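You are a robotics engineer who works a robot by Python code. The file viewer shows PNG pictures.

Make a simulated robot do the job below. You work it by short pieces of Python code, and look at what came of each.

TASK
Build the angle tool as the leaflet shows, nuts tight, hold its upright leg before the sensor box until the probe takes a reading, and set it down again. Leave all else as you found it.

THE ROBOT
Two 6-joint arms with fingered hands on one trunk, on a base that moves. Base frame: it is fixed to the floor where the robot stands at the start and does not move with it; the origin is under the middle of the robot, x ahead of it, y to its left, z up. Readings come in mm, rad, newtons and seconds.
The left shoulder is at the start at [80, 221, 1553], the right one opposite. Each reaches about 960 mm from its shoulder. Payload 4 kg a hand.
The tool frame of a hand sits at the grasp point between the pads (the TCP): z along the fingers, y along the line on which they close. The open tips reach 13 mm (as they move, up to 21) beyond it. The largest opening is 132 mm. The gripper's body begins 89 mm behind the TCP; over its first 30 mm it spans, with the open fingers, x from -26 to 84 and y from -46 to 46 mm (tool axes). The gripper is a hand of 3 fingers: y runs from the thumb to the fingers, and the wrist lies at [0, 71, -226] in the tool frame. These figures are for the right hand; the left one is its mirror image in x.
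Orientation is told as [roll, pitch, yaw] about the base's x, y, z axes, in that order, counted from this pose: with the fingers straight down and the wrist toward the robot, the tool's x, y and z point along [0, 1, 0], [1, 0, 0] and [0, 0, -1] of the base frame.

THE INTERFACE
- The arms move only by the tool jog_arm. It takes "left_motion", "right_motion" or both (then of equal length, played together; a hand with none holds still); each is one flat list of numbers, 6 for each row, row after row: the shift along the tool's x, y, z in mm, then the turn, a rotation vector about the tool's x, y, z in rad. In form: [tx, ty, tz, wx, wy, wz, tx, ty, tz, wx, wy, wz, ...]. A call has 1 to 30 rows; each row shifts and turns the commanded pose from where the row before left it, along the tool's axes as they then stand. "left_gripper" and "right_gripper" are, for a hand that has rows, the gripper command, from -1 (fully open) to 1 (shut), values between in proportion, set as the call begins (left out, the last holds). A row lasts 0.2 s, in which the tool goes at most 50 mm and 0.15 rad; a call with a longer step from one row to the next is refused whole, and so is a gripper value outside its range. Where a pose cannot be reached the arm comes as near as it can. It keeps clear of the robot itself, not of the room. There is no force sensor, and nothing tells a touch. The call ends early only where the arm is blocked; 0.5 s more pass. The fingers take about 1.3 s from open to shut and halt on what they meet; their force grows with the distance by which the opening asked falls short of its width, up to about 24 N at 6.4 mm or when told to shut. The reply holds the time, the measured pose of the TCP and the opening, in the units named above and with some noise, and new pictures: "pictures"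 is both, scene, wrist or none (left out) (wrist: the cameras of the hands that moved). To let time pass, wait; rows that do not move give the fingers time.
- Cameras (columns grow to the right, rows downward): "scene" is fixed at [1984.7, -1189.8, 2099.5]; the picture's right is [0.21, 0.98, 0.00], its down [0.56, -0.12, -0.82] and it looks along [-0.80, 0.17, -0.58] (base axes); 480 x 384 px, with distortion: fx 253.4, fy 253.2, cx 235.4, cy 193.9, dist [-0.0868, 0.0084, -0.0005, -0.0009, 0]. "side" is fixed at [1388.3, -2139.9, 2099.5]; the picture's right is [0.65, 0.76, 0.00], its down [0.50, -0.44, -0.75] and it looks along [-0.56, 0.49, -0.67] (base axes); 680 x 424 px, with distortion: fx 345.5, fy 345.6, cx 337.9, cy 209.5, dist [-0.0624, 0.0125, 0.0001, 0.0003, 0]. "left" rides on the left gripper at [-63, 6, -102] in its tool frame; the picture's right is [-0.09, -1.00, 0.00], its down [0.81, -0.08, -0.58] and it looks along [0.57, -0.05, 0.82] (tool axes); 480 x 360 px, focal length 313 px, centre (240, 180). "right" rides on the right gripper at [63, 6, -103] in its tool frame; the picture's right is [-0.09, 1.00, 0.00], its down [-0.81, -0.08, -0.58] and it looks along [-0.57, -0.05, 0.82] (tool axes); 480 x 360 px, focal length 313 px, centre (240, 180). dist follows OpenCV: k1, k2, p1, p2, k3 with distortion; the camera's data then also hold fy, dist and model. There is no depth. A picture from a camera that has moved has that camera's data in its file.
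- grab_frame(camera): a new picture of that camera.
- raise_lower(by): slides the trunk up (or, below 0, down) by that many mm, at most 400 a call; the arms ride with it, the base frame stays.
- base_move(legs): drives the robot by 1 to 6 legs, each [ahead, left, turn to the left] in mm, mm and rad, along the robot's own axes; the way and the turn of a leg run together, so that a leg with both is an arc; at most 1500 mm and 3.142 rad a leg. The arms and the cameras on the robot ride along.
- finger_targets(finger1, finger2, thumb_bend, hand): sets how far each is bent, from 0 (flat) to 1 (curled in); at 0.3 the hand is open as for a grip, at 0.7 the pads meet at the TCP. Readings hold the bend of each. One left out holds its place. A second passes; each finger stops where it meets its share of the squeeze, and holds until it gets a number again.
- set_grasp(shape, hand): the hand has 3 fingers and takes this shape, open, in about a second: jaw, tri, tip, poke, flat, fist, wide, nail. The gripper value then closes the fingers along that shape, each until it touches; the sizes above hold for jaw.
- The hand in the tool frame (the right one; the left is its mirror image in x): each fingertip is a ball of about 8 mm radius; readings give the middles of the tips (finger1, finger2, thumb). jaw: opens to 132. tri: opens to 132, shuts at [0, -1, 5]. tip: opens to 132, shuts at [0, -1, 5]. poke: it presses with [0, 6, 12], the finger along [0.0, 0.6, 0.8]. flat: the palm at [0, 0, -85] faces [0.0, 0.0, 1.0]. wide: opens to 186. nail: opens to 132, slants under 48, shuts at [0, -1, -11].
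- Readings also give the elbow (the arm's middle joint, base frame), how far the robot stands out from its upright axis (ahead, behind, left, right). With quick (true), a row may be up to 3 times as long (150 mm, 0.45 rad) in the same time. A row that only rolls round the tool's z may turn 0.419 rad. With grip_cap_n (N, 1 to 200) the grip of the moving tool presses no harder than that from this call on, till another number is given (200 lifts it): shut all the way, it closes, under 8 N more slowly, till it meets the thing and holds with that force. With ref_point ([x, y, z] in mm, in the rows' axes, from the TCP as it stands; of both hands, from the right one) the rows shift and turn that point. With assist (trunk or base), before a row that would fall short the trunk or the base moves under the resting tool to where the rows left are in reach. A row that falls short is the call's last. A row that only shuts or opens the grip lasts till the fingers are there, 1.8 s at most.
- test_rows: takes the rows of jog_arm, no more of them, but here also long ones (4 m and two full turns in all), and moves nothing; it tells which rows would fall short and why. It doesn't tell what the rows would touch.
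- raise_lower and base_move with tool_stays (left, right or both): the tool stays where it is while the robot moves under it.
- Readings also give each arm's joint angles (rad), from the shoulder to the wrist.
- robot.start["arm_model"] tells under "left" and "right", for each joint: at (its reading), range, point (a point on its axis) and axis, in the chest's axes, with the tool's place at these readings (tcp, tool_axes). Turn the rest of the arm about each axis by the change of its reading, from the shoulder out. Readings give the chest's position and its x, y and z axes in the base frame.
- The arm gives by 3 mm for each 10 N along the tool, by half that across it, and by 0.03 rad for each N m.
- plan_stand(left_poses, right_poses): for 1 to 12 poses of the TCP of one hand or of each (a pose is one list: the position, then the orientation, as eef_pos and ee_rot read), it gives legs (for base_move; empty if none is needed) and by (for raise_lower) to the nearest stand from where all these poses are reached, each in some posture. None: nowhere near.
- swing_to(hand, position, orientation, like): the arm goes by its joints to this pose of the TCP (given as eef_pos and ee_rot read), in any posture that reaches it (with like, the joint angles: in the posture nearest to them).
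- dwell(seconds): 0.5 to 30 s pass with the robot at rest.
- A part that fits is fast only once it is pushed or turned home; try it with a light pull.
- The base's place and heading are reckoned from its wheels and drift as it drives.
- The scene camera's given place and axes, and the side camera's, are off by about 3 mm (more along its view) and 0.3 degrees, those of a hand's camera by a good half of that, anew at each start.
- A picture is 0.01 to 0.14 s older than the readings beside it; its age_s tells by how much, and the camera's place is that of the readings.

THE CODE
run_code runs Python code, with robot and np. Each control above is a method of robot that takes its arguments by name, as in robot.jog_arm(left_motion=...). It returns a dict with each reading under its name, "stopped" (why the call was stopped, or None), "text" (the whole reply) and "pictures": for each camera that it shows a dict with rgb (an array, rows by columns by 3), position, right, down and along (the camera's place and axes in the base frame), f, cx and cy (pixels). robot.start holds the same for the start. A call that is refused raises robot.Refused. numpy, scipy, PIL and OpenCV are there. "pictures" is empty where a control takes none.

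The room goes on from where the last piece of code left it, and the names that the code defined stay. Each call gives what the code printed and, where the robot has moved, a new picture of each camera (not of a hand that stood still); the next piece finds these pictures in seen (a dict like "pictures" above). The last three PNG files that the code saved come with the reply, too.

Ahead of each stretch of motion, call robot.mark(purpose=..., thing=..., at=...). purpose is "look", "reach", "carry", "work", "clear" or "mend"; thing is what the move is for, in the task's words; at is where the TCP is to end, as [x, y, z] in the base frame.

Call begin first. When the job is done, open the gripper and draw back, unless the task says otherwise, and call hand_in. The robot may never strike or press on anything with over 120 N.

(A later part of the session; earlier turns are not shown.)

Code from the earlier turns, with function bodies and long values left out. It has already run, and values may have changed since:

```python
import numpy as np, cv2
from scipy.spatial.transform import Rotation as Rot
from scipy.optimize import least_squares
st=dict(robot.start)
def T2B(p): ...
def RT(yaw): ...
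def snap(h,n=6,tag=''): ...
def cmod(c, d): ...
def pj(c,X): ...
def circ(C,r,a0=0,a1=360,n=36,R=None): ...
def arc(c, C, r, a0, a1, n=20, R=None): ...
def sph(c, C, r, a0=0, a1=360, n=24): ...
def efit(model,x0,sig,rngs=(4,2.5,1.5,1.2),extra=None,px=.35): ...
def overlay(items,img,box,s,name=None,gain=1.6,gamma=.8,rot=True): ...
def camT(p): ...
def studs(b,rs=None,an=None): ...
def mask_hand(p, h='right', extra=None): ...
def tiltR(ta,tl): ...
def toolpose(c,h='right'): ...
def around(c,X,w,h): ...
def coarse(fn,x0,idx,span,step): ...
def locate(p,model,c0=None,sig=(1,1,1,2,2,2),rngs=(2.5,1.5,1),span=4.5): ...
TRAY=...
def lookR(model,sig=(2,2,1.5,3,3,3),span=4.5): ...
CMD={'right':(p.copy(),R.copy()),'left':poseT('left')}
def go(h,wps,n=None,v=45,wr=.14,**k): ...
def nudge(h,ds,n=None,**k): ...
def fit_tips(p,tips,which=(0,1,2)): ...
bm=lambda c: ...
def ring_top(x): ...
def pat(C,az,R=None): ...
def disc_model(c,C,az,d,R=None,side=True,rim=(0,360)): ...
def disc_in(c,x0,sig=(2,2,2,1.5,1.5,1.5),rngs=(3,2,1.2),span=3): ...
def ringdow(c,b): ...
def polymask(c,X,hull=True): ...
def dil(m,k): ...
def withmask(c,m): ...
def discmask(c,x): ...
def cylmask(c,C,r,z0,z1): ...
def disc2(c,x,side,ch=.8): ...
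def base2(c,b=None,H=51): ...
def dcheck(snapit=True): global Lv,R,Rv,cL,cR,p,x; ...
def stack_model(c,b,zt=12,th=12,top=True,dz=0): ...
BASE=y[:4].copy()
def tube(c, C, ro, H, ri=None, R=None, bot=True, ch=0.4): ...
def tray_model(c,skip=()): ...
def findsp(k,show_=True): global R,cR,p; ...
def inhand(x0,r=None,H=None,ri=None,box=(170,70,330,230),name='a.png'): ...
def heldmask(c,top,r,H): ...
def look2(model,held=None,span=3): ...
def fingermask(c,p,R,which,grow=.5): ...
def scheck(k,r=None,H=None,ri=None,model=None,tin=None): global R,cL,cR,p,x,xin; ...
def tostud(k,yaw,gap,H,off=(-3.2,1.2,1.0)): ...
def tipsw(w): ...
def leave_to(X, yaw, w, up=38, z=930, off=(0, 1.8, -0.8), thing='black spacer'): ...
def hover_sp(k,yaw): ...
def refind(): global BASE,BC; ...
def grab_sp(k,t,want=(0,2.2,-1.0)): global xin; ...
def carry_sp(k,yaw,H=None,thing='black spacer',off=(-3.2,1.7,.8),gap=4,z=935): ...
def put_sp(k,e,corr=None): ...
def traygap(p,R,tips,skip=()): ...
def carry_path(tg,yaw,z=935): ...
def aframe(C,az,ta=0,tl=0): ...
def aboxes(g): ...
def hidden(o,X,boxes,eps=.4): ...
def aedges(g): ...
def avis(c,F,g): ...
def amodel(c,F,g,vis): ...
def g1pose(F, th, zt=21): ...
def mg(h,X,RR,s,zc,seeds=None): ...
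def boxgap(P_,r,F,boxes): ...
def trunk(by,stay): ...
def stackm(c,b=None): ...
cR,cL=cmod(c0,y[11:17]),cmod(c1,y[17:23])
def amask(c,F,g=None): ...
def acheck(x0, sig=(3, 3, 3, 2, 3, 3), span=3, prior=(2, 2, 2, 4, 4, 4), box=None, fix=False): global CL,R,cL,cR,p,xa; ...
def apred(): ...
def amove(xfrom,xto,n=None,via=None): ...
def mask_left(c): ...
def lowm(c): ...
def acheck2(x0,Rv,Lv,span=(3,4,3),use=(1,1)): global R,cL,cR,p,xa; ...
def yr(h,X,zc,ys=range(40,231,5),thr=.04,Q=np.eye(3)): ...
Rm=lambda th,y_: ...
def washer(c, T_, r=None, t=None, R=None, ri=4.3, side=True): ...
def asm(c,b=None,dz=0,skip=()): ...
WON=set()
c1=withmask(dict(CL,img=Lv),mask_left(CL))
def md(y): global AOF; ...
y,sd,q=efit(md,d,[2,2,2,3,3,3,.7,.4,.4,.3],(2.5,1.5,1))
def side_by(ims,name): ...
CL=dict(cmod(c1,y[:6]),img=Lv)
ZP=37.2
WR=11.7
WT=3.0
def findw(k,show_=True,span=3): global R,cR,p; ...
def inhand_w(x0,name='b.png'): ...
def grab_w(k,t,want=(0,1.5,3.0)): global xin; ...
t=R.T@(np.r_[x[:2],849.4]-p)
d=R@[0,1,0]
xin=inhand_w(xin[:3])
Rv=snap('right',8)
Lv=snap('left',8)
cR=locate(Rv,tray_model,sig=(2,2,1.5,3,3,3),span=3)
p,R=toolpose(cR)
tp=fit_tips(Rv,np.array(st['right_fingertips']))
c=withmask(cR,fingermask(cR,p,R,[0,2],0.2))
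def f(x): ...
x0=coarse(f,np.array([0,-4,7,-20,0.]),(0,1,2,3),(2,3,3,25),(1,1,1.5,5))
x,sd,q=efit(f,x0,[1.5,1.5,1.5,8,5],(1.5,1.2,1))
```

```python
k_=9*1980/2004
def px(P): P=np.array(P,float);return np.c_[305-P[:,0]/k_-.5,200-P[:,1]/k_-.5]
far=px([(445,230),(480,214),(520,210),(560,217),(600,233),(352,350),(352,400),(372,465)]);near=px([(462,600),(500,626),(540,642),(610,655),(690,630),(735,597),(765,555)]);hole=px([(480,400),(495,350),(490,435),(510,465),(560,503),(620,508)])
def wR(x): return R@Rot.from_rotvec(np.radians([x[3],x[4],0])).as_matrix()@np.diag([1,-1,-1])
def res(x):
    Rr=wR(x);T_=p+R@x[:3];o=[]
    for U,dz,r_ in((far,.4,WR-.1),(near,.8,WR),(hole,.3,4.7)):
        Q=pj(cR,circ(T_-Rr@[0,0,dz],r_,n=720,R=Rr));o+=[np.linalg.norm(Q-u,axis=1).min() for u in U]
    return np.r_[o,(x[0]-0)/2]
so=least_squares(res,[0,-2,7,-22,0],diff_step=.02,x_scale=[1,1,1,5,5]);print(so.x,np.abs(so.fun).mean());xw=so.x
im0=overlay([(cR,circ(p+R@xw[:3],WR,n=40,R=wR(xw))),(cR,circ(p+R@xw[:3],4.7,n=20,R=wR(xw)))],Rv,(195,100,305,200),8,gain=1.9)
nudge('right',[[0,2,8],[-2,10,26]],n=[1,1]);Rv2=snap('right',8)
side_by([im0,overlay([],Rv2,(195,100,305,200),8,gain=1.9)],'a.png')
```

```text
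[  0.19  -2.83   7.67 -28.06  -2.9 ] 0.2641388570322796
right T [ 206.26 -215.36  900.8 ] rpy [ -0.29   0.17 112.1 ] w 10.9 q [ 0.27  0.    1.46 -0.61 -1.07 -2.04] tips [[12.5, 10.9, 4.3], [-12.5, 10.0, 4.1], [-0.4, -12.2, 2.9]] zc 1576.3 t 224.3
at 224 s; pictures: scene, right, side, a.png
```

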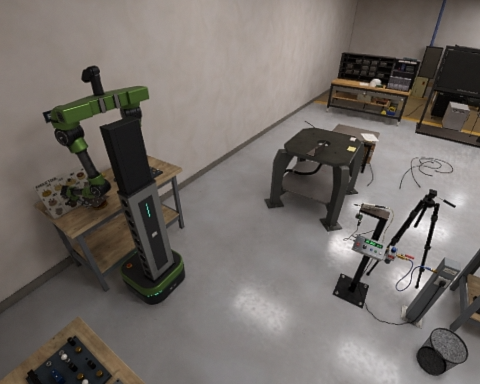

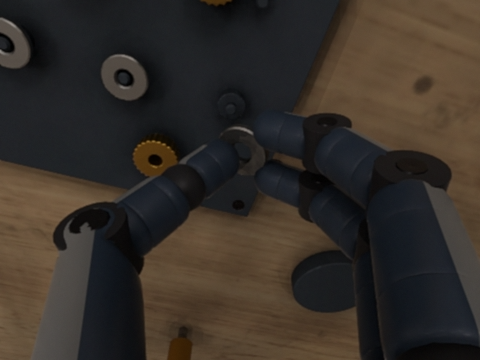

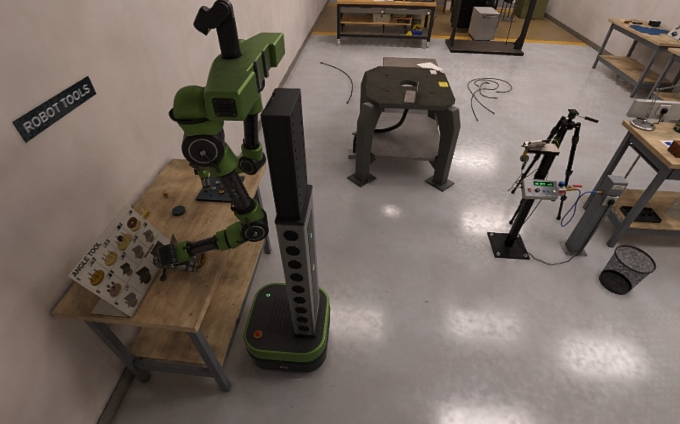

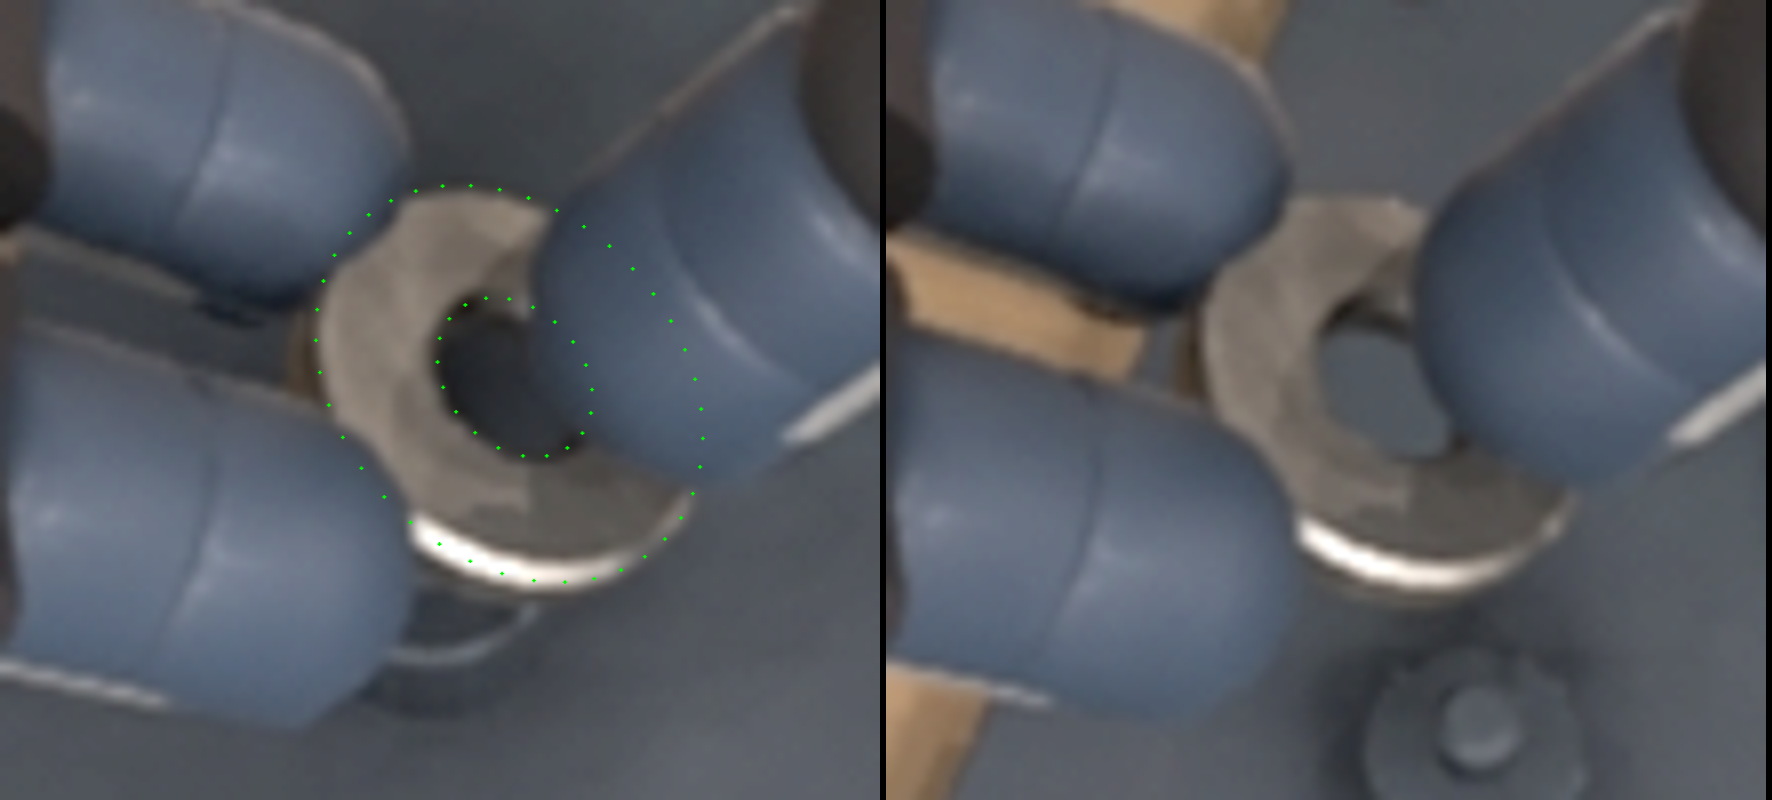

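```python
xw[4]=-1.5;Rt=RT(188)@Rot.from_rotvec(np.radians([xw[3],xw[4],0])).as_matrix().T
S3=studs(BASE)[3]+[0,0,54];tg=S3+[0,0,6+WT]-Rt@xw[:3]+[-2.5,3.5,.5]
robot.mark(purpose='carry',thing='washer',at=list(T2B(tg-[0,0,10])))
from scipy.spatial.transform import Slerp
sl=Slerp([0,1],Rot.from_matrix([CMD['right'][1],Rt]))
go('right',[([185,-130,920],sl(.2).as_matrix()),([128,150,928],sl(.93).as_matrix()),(tg+[1,-8,16],Rt),(tg,Rt)],v=35,wr=.12)
Rv=snap('right',8);Lv=snap('left',8);cR=camT(Rv)
side_by([overlay(asm(cR),Rv,(60,0,420,330),3,gain=1.8),overlay([],Lv,around(CL,S3,40,40),11,gain=1.3)],'a.png')
```

```text
right T [108.51 213.21 904.2 ] rpy [   1.89   28.3  -171.47] w 9.4 q [-1.1  -0.22  1.5  -1.31 -0.93 -1.52] tips [[12.3, 13.2, 5.1], [-12.1, 11.1, 5.3], [0.3, -10.9, 2.5]] zc 1576.3 t 227.9
at 228 s; pictures: scene, right, side, a.png
```

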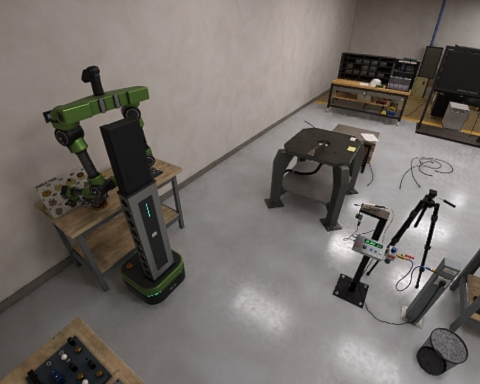

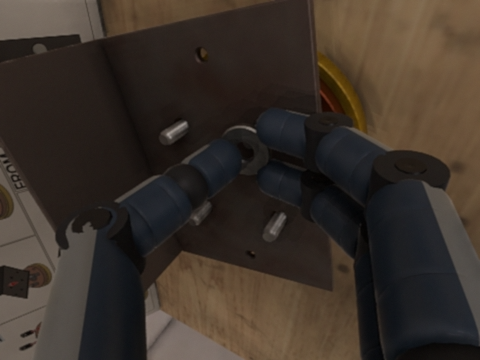

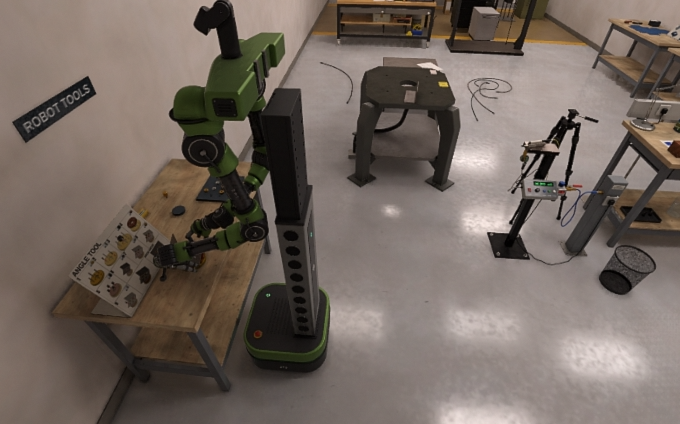

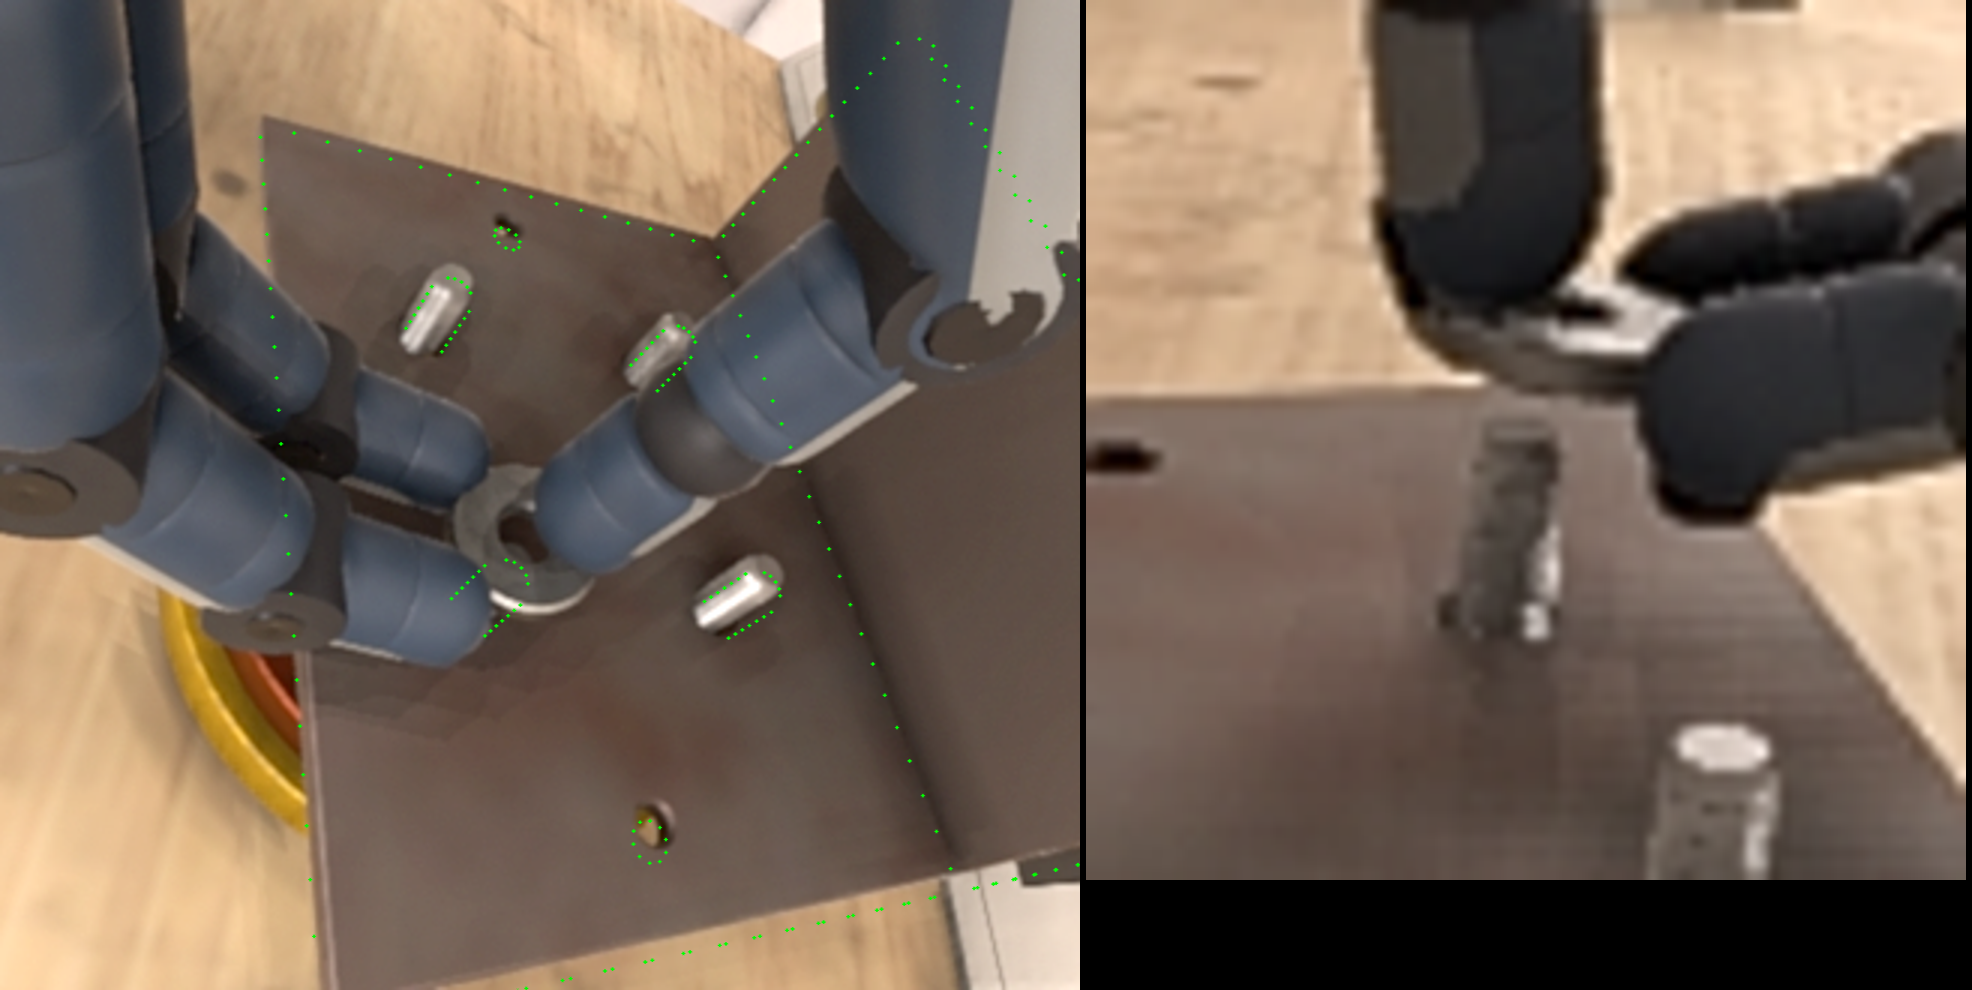

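```python
def look3(held=None,snaps=None,span=4.5,extra=None):
    global CL
    Rv,Lv=snaps or (snap('right',8),snap('left',8));c0=camT(Rv);Rv['cam']=c0;c1=dict(CL,img=Lv);Lv['cam']=c1;p,R=toolpose(c0);out=[]
    for c,sig,sp in((c0,(3,3,2,4,4,4),span),(c1,(1.5,1.5,1,2,2,2),1.5)):
        P=c['img'];m=dil(mask_hand(P),1)
        if c is c1: m=m|mask_left(c)
        if held: m=m|dil(cylmask(c,p+R@held[0],held[1],-held[2],1),5)
        if extra: m=m|extra(c)
        cm=withmask(c,m);it=asm(cm);f=lambda d:[(cmod(cm,d),X) for _,X in it]
        d=coarse(f,np.zeros(6),(0,1,2),(sp,sp,min(sp,3)),(.75 if sp<3 else 1.125,)*2+(1.5,));d,sd,q=efit(f,d,sig,(2.5,1.5,1));print('locate',d,q);cc=cmod(c,d);P['cam']=cc;out.append(cc)
    return out
def wfit(k,xw0,snaps=None):
    global cR,cL,p,R,xw
    cR,cL=look3((xw0[:3],WR,WT),snaps);p,R=toolpose(cR);S=studs(BASE)[k]+[0,0,54]
    a=withmask(cR,fingermask(cR,p,R,[0,1,2],.3));b=withmask(cL,fingermask(cL,p,R,[0,1,2],.3))
    def f(x):
        Rr=wR(x);T_=p+R@x[:3];n=Rr[:,2]
        return [(a,arc(a,T_-n*.4,WR-.1,95,265,18,Rr)),(a,arc(a,T_-n*.8,WR,-85,85,18,Rr)),(a,circ(T_-n*.3,4.7,n=18,R=Rr)),
                (b,arc(b,T_-n*.3,WR-.2,110,250,16,Rr)),(b,arc(b,T_-n*(WT-.4),WR-.2,-85,85,20,Rr)),(b,arc(b,T_-n*.4,WR-.3,-70,70,16,Rr))]
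    x0=coarse(f,xw0,(1,2,3),(2,2,10),(1,1,2.5));xw,sd,q=efit(f,x0,[1,1,1,4,4],(1.5,1.2,1));Rr=wR(xw);T_=p+R@xw[:3];e=T_-Rr[:,2]*WT-S
    print('in tool',xw,q,'\nbottom - stud top',e,'tilt',np.degrees(Rr[:2,2]),'cmd-tool',CMD['right'][0]-p)
    it=[(dict(c,img=cR['img'] if c['h']=='right' else cL['img']),X) for c,X in f(xw)]+asm(cR)+asm(cL)
    side_by([overlay(it,cR['img'],around(cR,T_,70,60),7,gain=1.9),overlay(it,cL['img'],around(cL,T_,35,30),14,gain=1.5,gamma=.75)],'a.png');return e
e=wfit(3,xw,(Rv,Lv))
```

```text
locate [ 0.81 -2.66 -0.9  -1.42  1.66  2.81] (0.29, 168)
locate [-0.35  0.49 -0.16 -0.49  0.67  0.26] (0.21, 297)
in tool [ -0.32  -1.28   9.37 -32.19  -3.02] (0.31, 48) 
bottom - stud top [-1.3   0.22  4.68] tilt [ 4.25 -0.86] cmd-tool [-2.04  3.7  -0.4 ]
at 228 s; pictures: a.png
```

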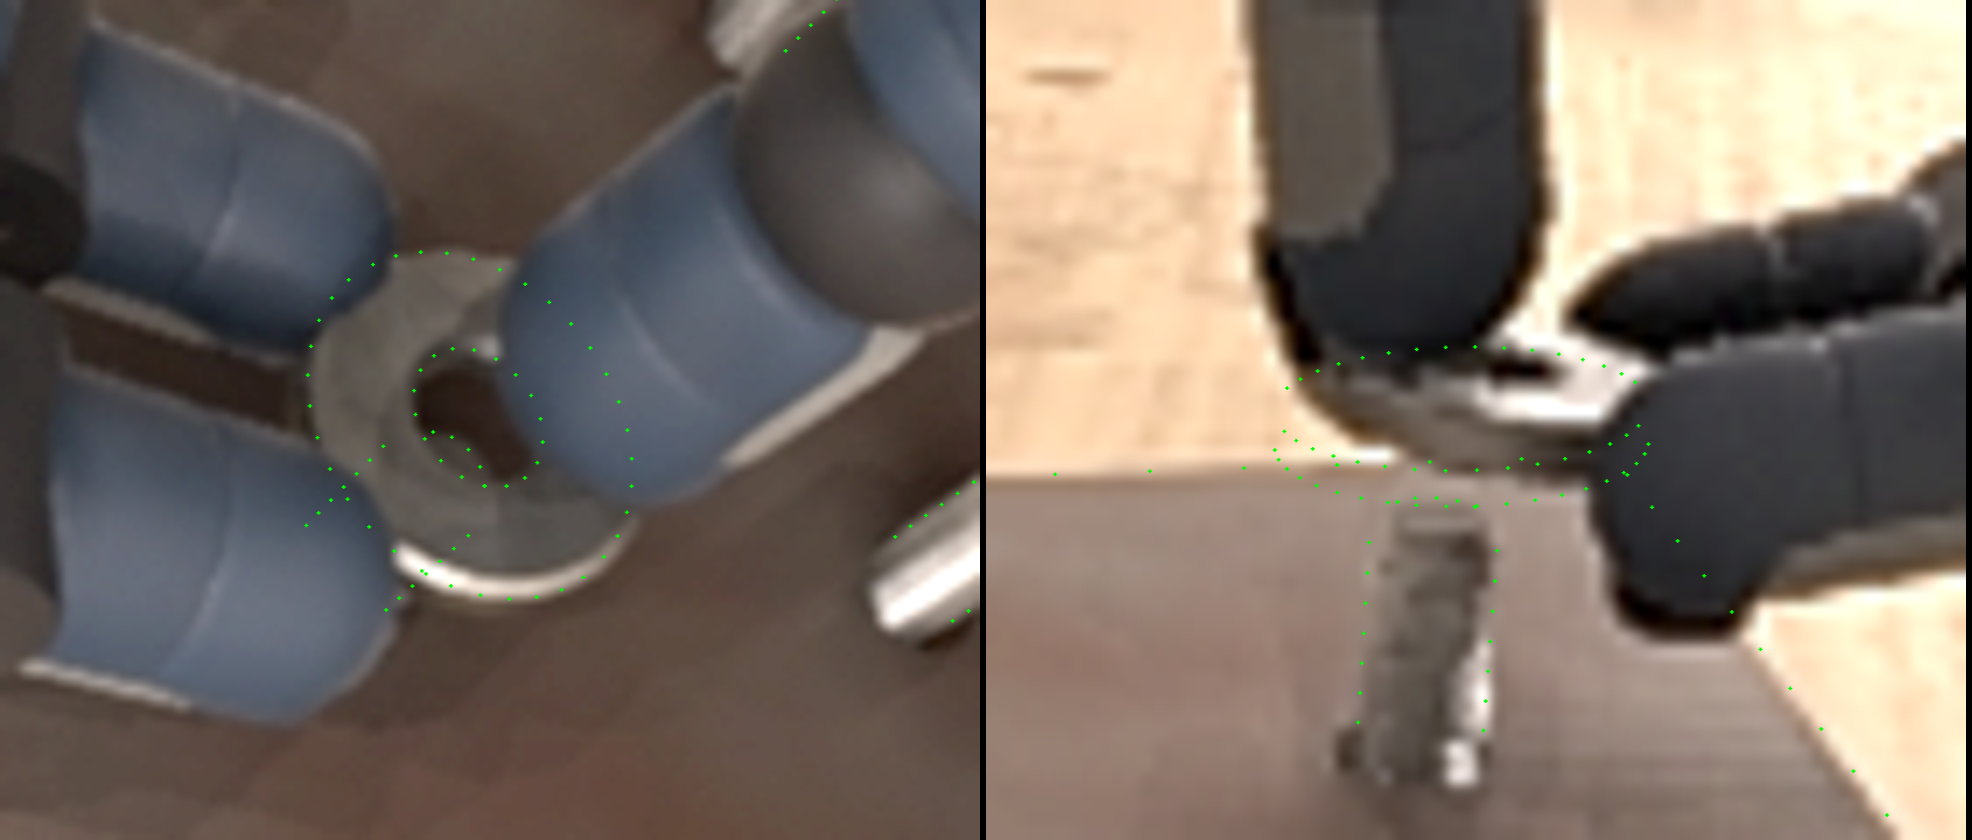

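```python
T0=p+R@xw[:3];bR=[int(b) for b in around(cR,T0,70,60)];bL=[int(b) for b in around(cL,T0,35,30)]
def pk(P,box,s,x0=0): P=np.array(P,float);return np.c_[box[2]-(P[:,0]-x0)/s-.5,box[3]-P[:,1]/s-.5]
obs=[(cR,pk([(392,258),(440,250),(480,253),(520,260),(310,350),(308,400),(325,450)],bR,7),.4,WR-.1),(cR,pk([(400,562),(450,590),(510,599),(570,590),(610,562),(635,525)],bR,7),.8,WR),(cR,pk([(415,400),(430,368),(425,440),(460,472),(500,485),(530,472)],bR,7),.3,4.7),
     (cL,pk([(1330,425),(1370,447),(1420,463),(1470,473),(1530,480),(1590,482)],bL,14,986),WT-.4,WR-.2),(cL,pk([(1480,415),(1540,421),(1600,423),(1500,322),(1650,362)],bL,14,986),.3,WR-.4),(cL,pk([(1565,375),(1500,380),(1500,353)],bL,14,986),.2,4.7)]
def res(x):
    Rr=wR(x);T_=p+R@x[:3];o=[]
    for c,U,dz,r_ in obs:
        Q=pj(c,circ(T_-Rr@[0,0,dz],r_,n=1440,R=Rr));o+=[np.linalg.norm(Q-u,axis=1).min() for u in U]
    return np.array(o)
so=least_squares(lambda d:res(d+[0,-1.5,7,-22,0]),np.ones(5)*.1,diff_step=None,x_scale=[1,1,1,5,5],jac='3-point');xw=so.x+[0,-1.5,7,-22,0];print(xw,np.abs(so.fun).mean())
Rr=wR(xw);T_=p+R@xw[:3];print('bottom - stud top',T_-Rr[:,2]*WT-S3,'tilt',np.degrees(Rr[:2,2]),'thumb rel',Rr.T@(p+R@[0,-10.6,2.5]-T_))
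it=[(c,circ(T_-Rr@[0,0,dz],r_,n=30,R=Rr)) for c,U,dz,r_ in obs]+asm(cR)+asm(cL)
side_by([overlay(it,cR['img'],bR,7,gain=1.9),overlay(it,cL['img'],bL,14,gain=1.5,gamma=.75)],'a.png')
```

```text
[  0.71  -1.58   7.25 -25.41  -3.58] 0.41235918894785417
bottom - stud top [-1.55 -0.76  6.71] tilt [-2.37 -2.35] thumb rel [-1.12  6.12  8.11]
at 228 s; pictures: a.png
```

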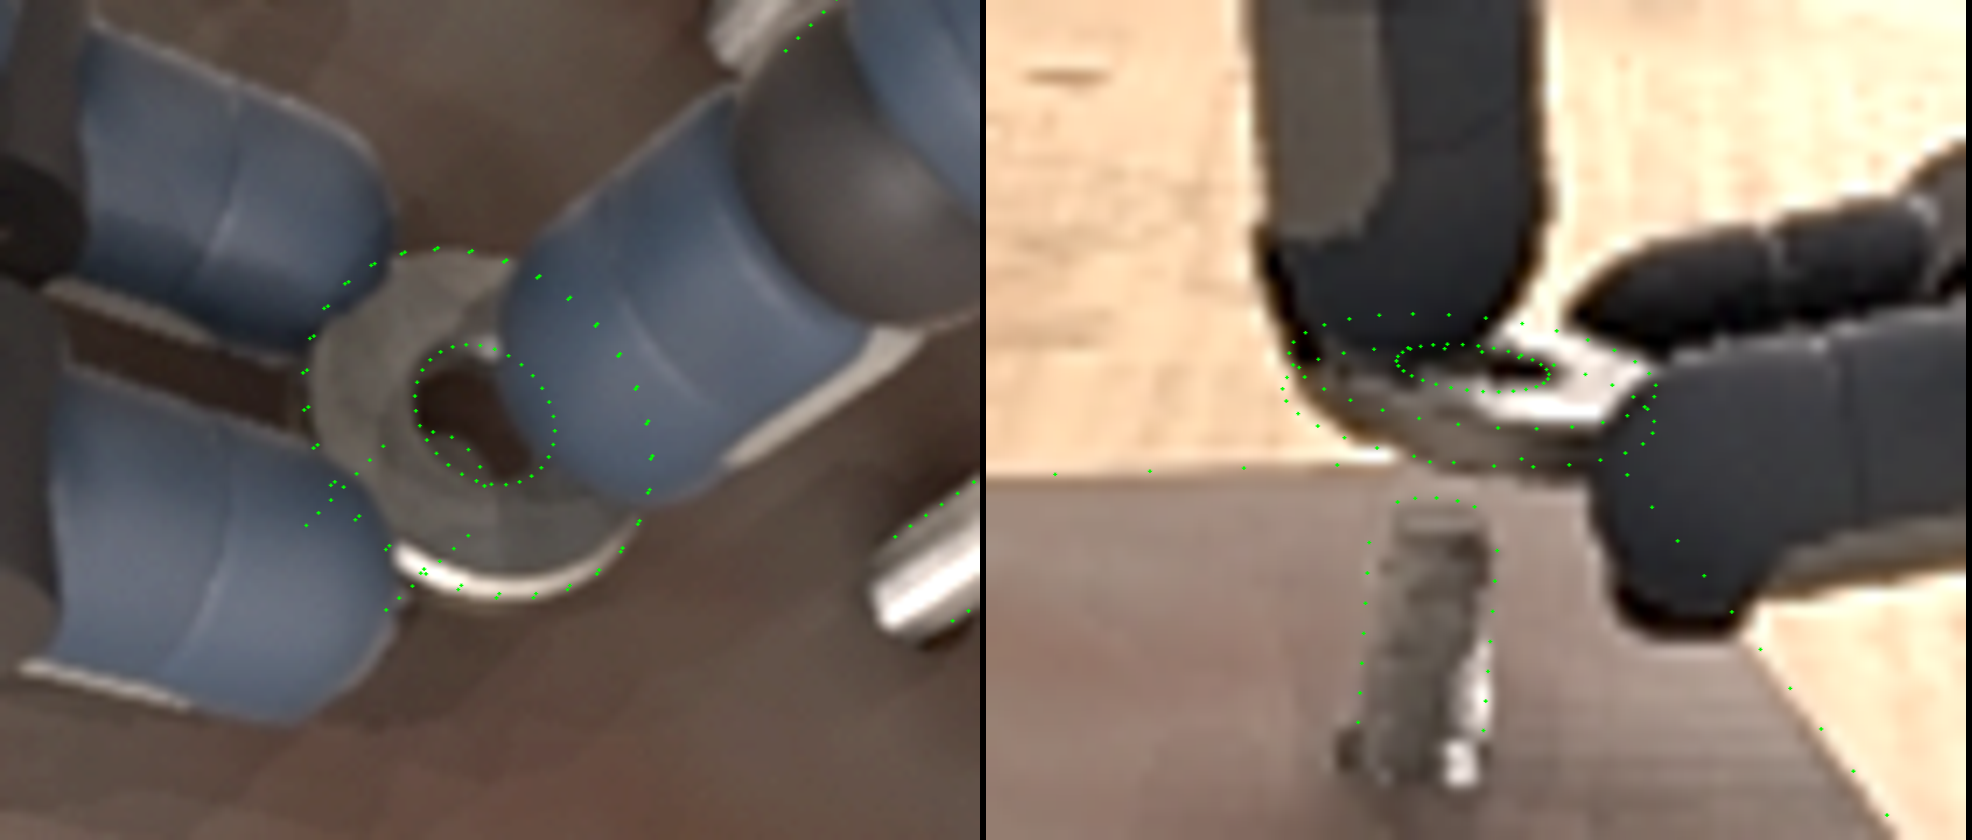

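```python
WT=3.8;S=S3
def wshow(snaps=None):
    global cR,cL,p,R
    cR,cL=look3((xw[:3],WR,WT),snaps);p,R=toolpose(cR);Rr=wR(xw);T_=p+R@xw[:3];e=T_-Rr[:,2]*WT-S;print('bottom - stud top',e,'tilt',np.degrees(Rr[:2,2]),'cmd-tool',CMD['right'][0]-p)
    it=[(c,circ(T_-Rr@[0,0,dz],r_,n=30,R=Rr)) for c in(cR,cL) for dz,r_ in((.4,WR),(.3,4.7))]+[(cL,arc(cL,T_-Rr@[0,0,WT-.4],WR-.2,-90,90,16,Rr))]+asm(cR)+asm(cL)
    side_by([overlay(it,cR['img'],around(cR,T_,70,60),7,gain=1.9),overlay(it,cL['img'],around(cL,T_,35,30),14,gain=1.5,gamma=.75)],'a.png');return e
nudge('right',[[1.8,.7,-4.6]],n=[2]);e=wshow()
```

```text
right T [110.61 214.51 896.6 ] rpy [   1.89   28.3  -171.47] w 9.5 q [-1.1  -0.21  1.48 -1.32 -0.92 -1.5 ] tips [[11.6, 10.8, 5.0], [-12.1, 11.1, 5.3], [0.3, -10.9, 2.5]] zc 1576.3 t 228.8
locate [ 1.72 -3.03 -0.05 -2.31  0.81  1.82] (0.22, 172)
locate [-0.38  0.51 -0.08 -0.28  0.88  0.15] (0.22, 292)
bottom - stud top [ 0.83  0.03 -0.54] tilt [-2.37 -2.44] cmd-tool [-2.58  3.65  1.45]
at 229 s; pictures: scene, right, side, a.png
```

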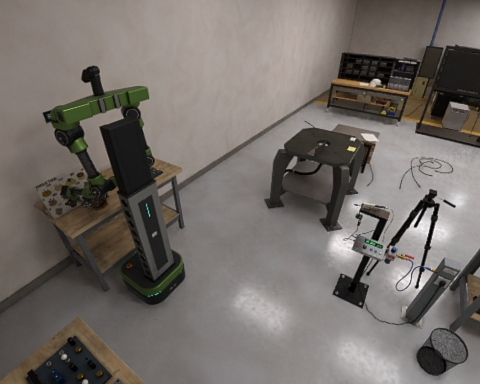

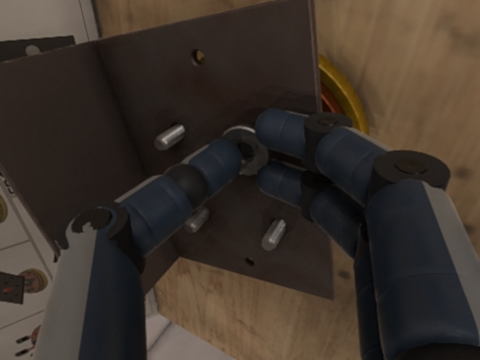

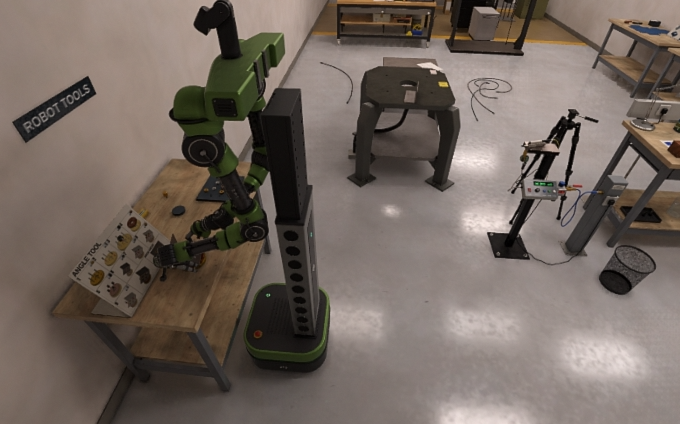

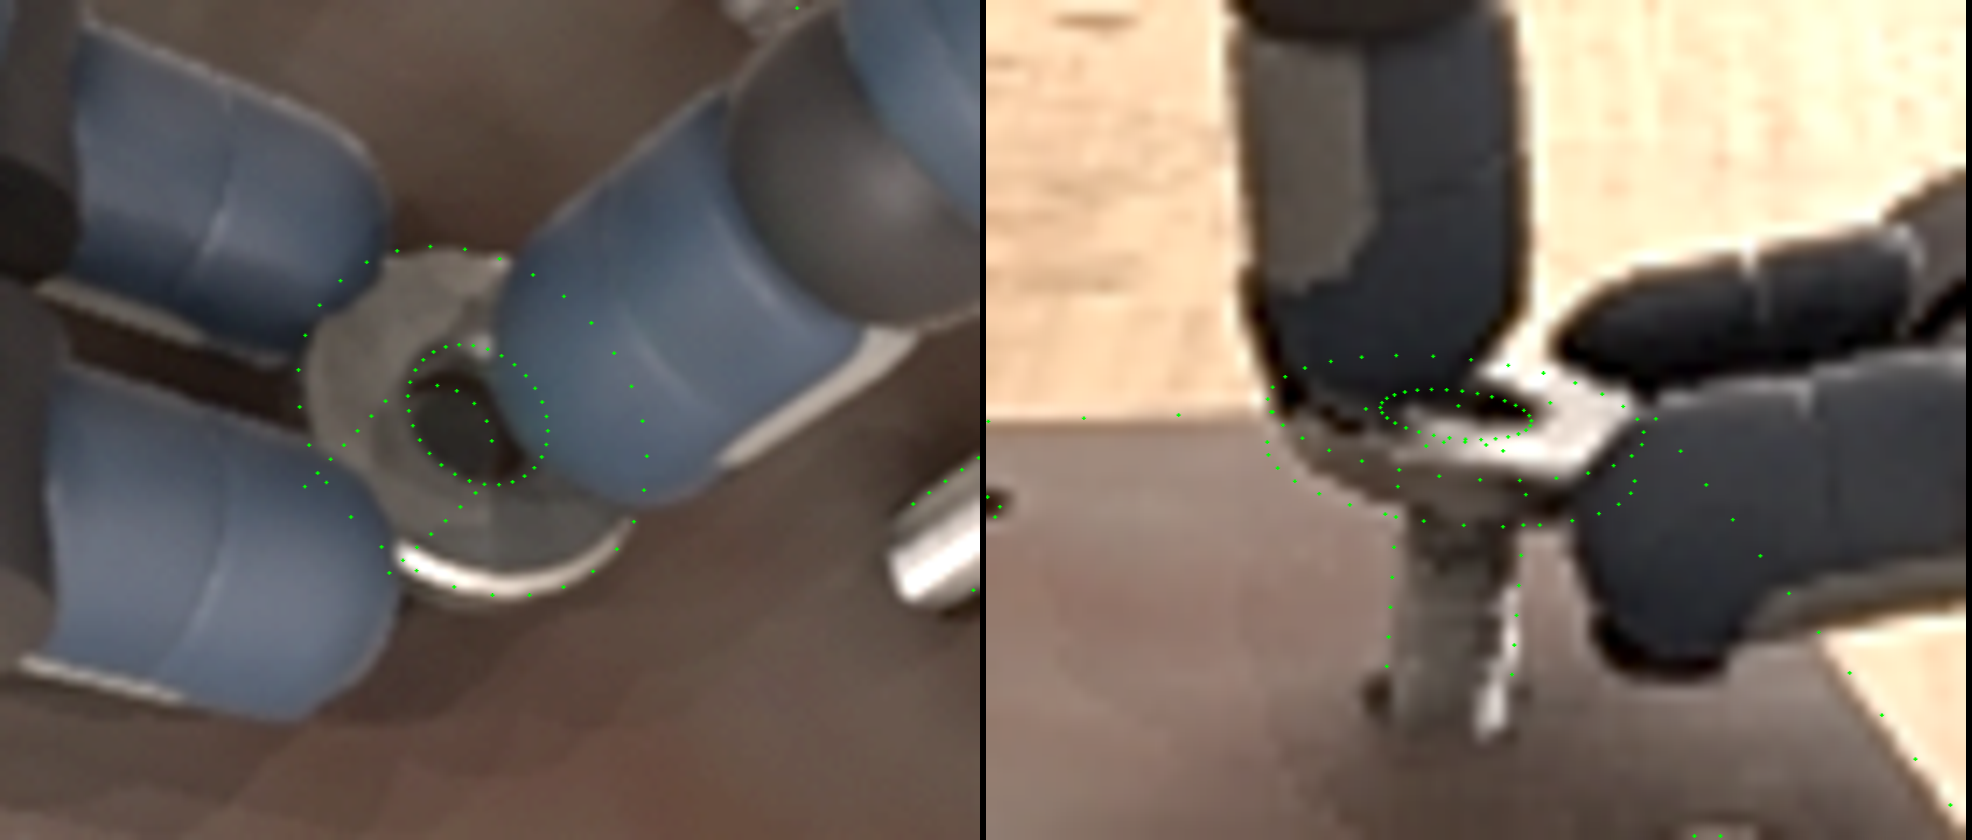

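```python
nudge('right',[[-.4,0,-3.8]],n=[2]);e=wshow()
```

```text
right T [109.48 214.35 893.7 ] rpy [   1.83   28.3  -171.47] w 9.5 q [-1.1  -0.2   1.46 -1.33 -0.92 -1.49] tips [[11.6, 10.8, 5.0], [-12.1, 11.1, 5.3], [0.3, -10.9, 2.5]] zc 1576.3 t 229.6
locate [ 1.61 -3.54 -1.43 -3.14  1.48  2.03] (0.22, 162)
locate [-0.45  0.45  0.06  0.19  1.31  0.46] (0.21, 286)
bottom - stud top [ 0.19  0.31 -4.46] tilt [-2.34 -2.48] cmd-tool [-2.35  3.38  1.57]
at 230 s; pictures: scene, right, side, a.png
```

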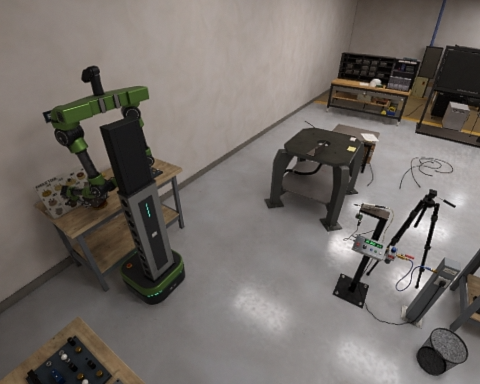

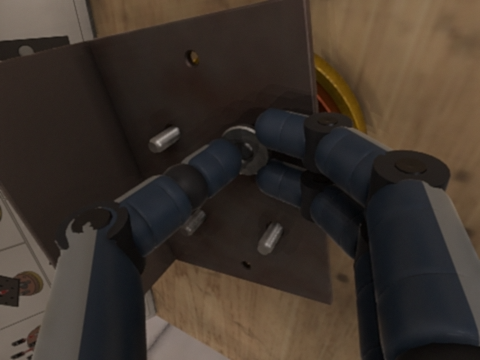

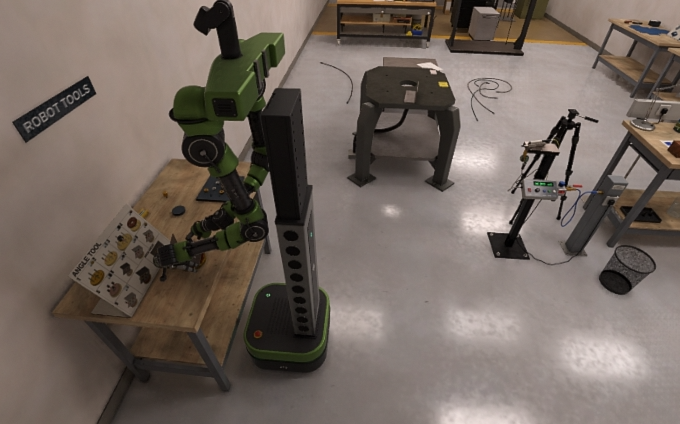

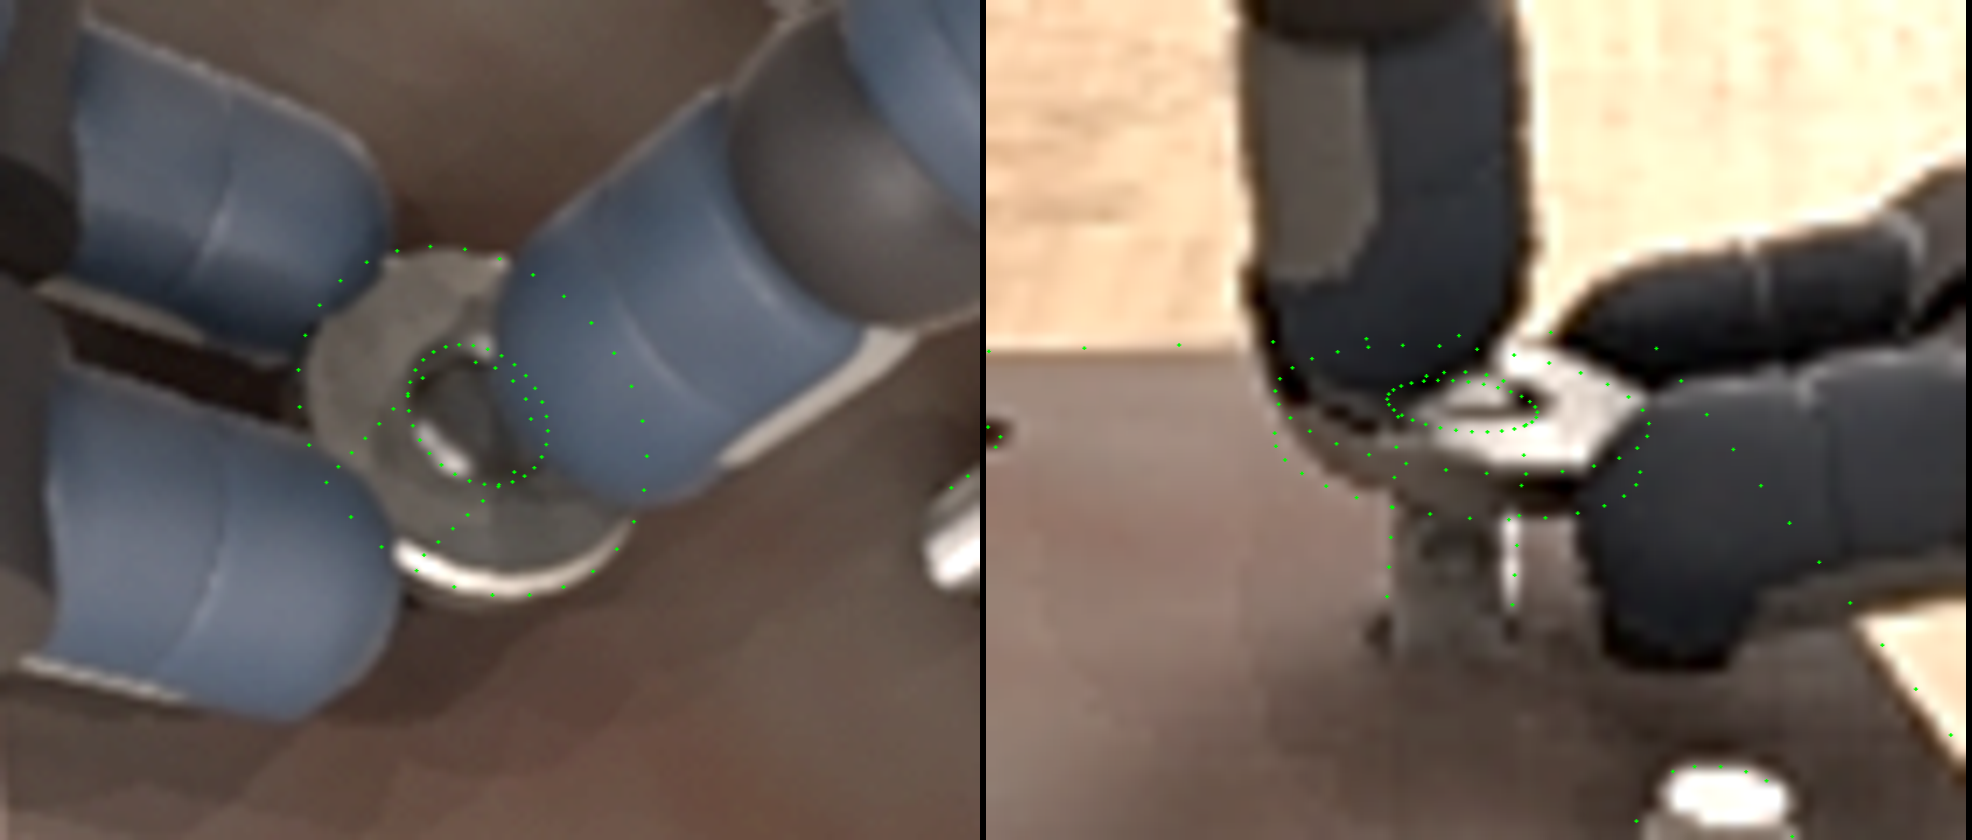

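```python
robot.mark(purpose='clear',thing='washer',at=list(T2B(p+[0,0,25])))
nudge('right',[[0,0,0]],n=[1],w=23,cap=200)
Rv=snap('right');Lv=snap('left');X=studs(BASE)[3]+[0,0,42]
side_by([overlay([],Rv,around(cR,X,70,60),7,gain=1.9),overlay([],Lv,around(cL,X,35,30),14,gain=1.5,gamma=.75)],'a.png')
```

```text
right T [109.48 214.35 893.7 ] rpy [   1.72   28.3  -171.47] w 22.4 q [-1.1  -0.2   1.46 -1.33 -0.92 -1.49] tips [[11.9, 18.9, 5.6], [-11.7, 18.5, 5.2], [0.4, -19.7, 4.0]] zc 1576.3 t 230.7
at 231 s; pictures: scene, right, side, a.png
```

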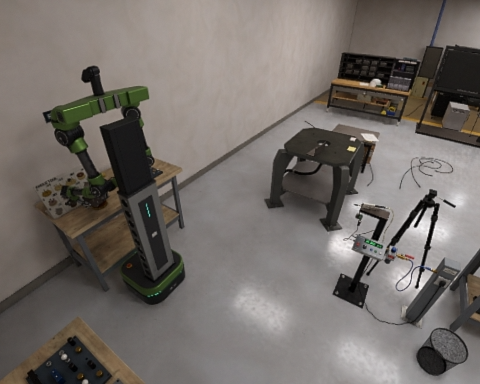

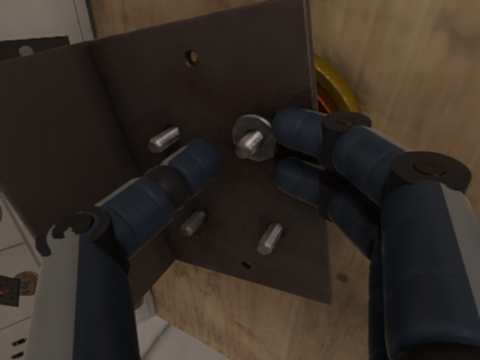

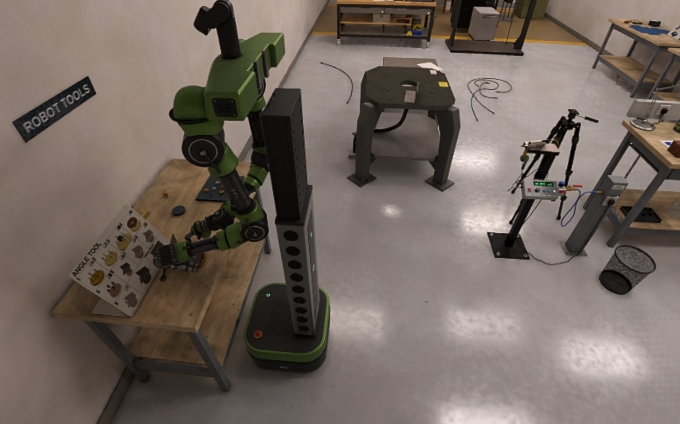

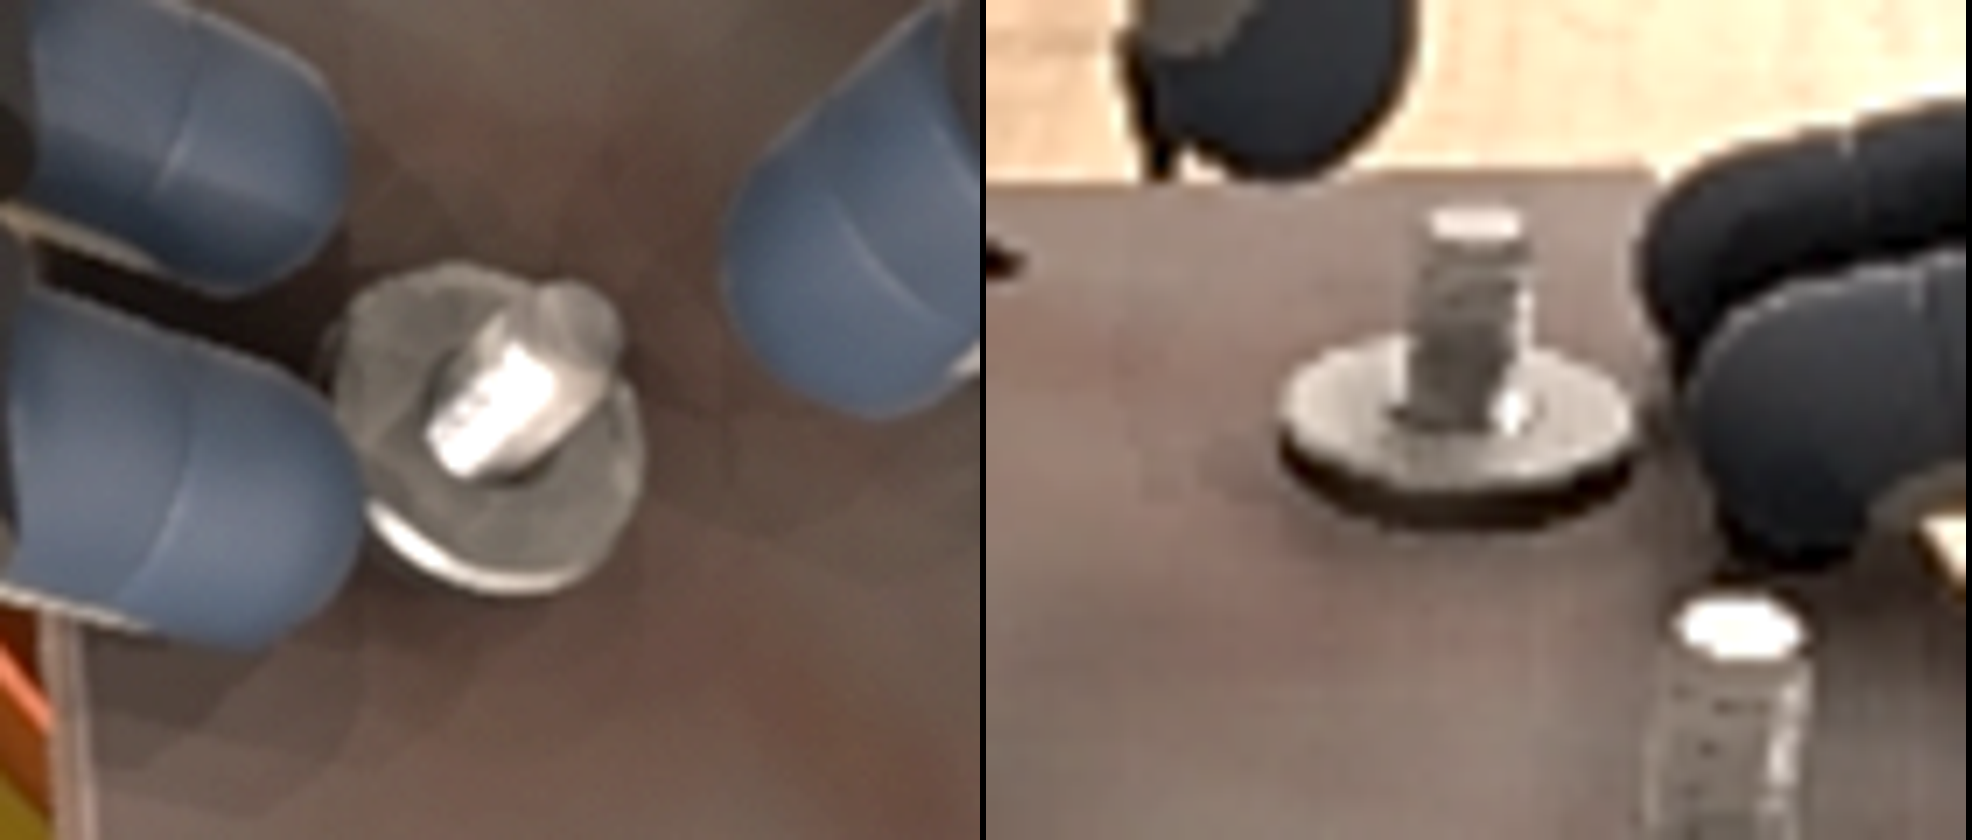

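```python
WON.add(3);cR,cL=look3(None,(Rv,Lv));p,R=toolpose(cR);S=studs(BASE)[3]
f=lambda x:[(cL,arc(cL,[x[0],x[1],S[2]+ZP+x[2]-.3],x[3]-.3,100,150,8)),(cL,arc(cL,[x[0],x[1],S[2]+ZP+x[2]-.3],x[3]-.3,210,260,8)),(cL,arc(cL,[x[0],x[1],S[2]+ZP+x[2]-.6],x[3],-70,70,14)),(cL,arc(cL,[x[0],x[1],S[2]+ZP+.5],x[3],-70,70,14)),(cR,arc(cR,[x[0],x[1],S[2]+ZP+x[2]-.4],x[3]-.1,40,270,24))]
x,sd,q=efit(f,[S[0],S[1],3.5,11.8],[.5,.5,1,.4],(1.5,1));print(x-[S[0],S[1],0,0],sd,q);it=f(x)
tp=np.array(st['right_fingertips'])
for k,aR,aL in((0,(110,240),None),(1,(130,250),(-50,60)),(2,(-60,50),(170,320))):
    g=lambda t:[(cR,sph(cR,p+R@t,7.95,*aR,16))]+([(cL,sph(cL,p+R@t,7.95,*aL,16))] if aL else [])
    t,sd,q=efit(g,tp[k],[1.5 if aL else .01,1.5,1.5],(2.5,1.5,1));print(k,tp[k],t,sd,q);it+=g(t)
side_by([overlay(it,Rv,around(cR,X,70,60),7,gain=1.9),overlay(it,Lv,around(cL,X+[0,0,6],35,30),14,gain=1.5,gamma=.75)],'a.png')
```

```text
locate [ 0.35 -3.07 -1.73  0.42 -4.58  6.19] (0.24, 177)
locate [-0.31  0.5  -0.07 -0.31  0.43 -0.46] (0.21, 304)
[ 0.33 -0.33  4.49 11.49] [0.08 0.07 0.07 0.05] (0.23, 64)
0 [11.9 18.9  5.6] [11.9  18.52  4.36] [0.01 0.07 0.18] (0.21, 15)
1 [-11.7  18.5   5.2] [-10.82  18.63   3.71] [0.16 0.09 0.18] (0.25, 30)
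2 [  0.4 -19.7   4. ] [  0.54 -18.79   2.85] [0.15 0.07 0.13] (0.16, 31)
at 231 s; pictures: a.png
```

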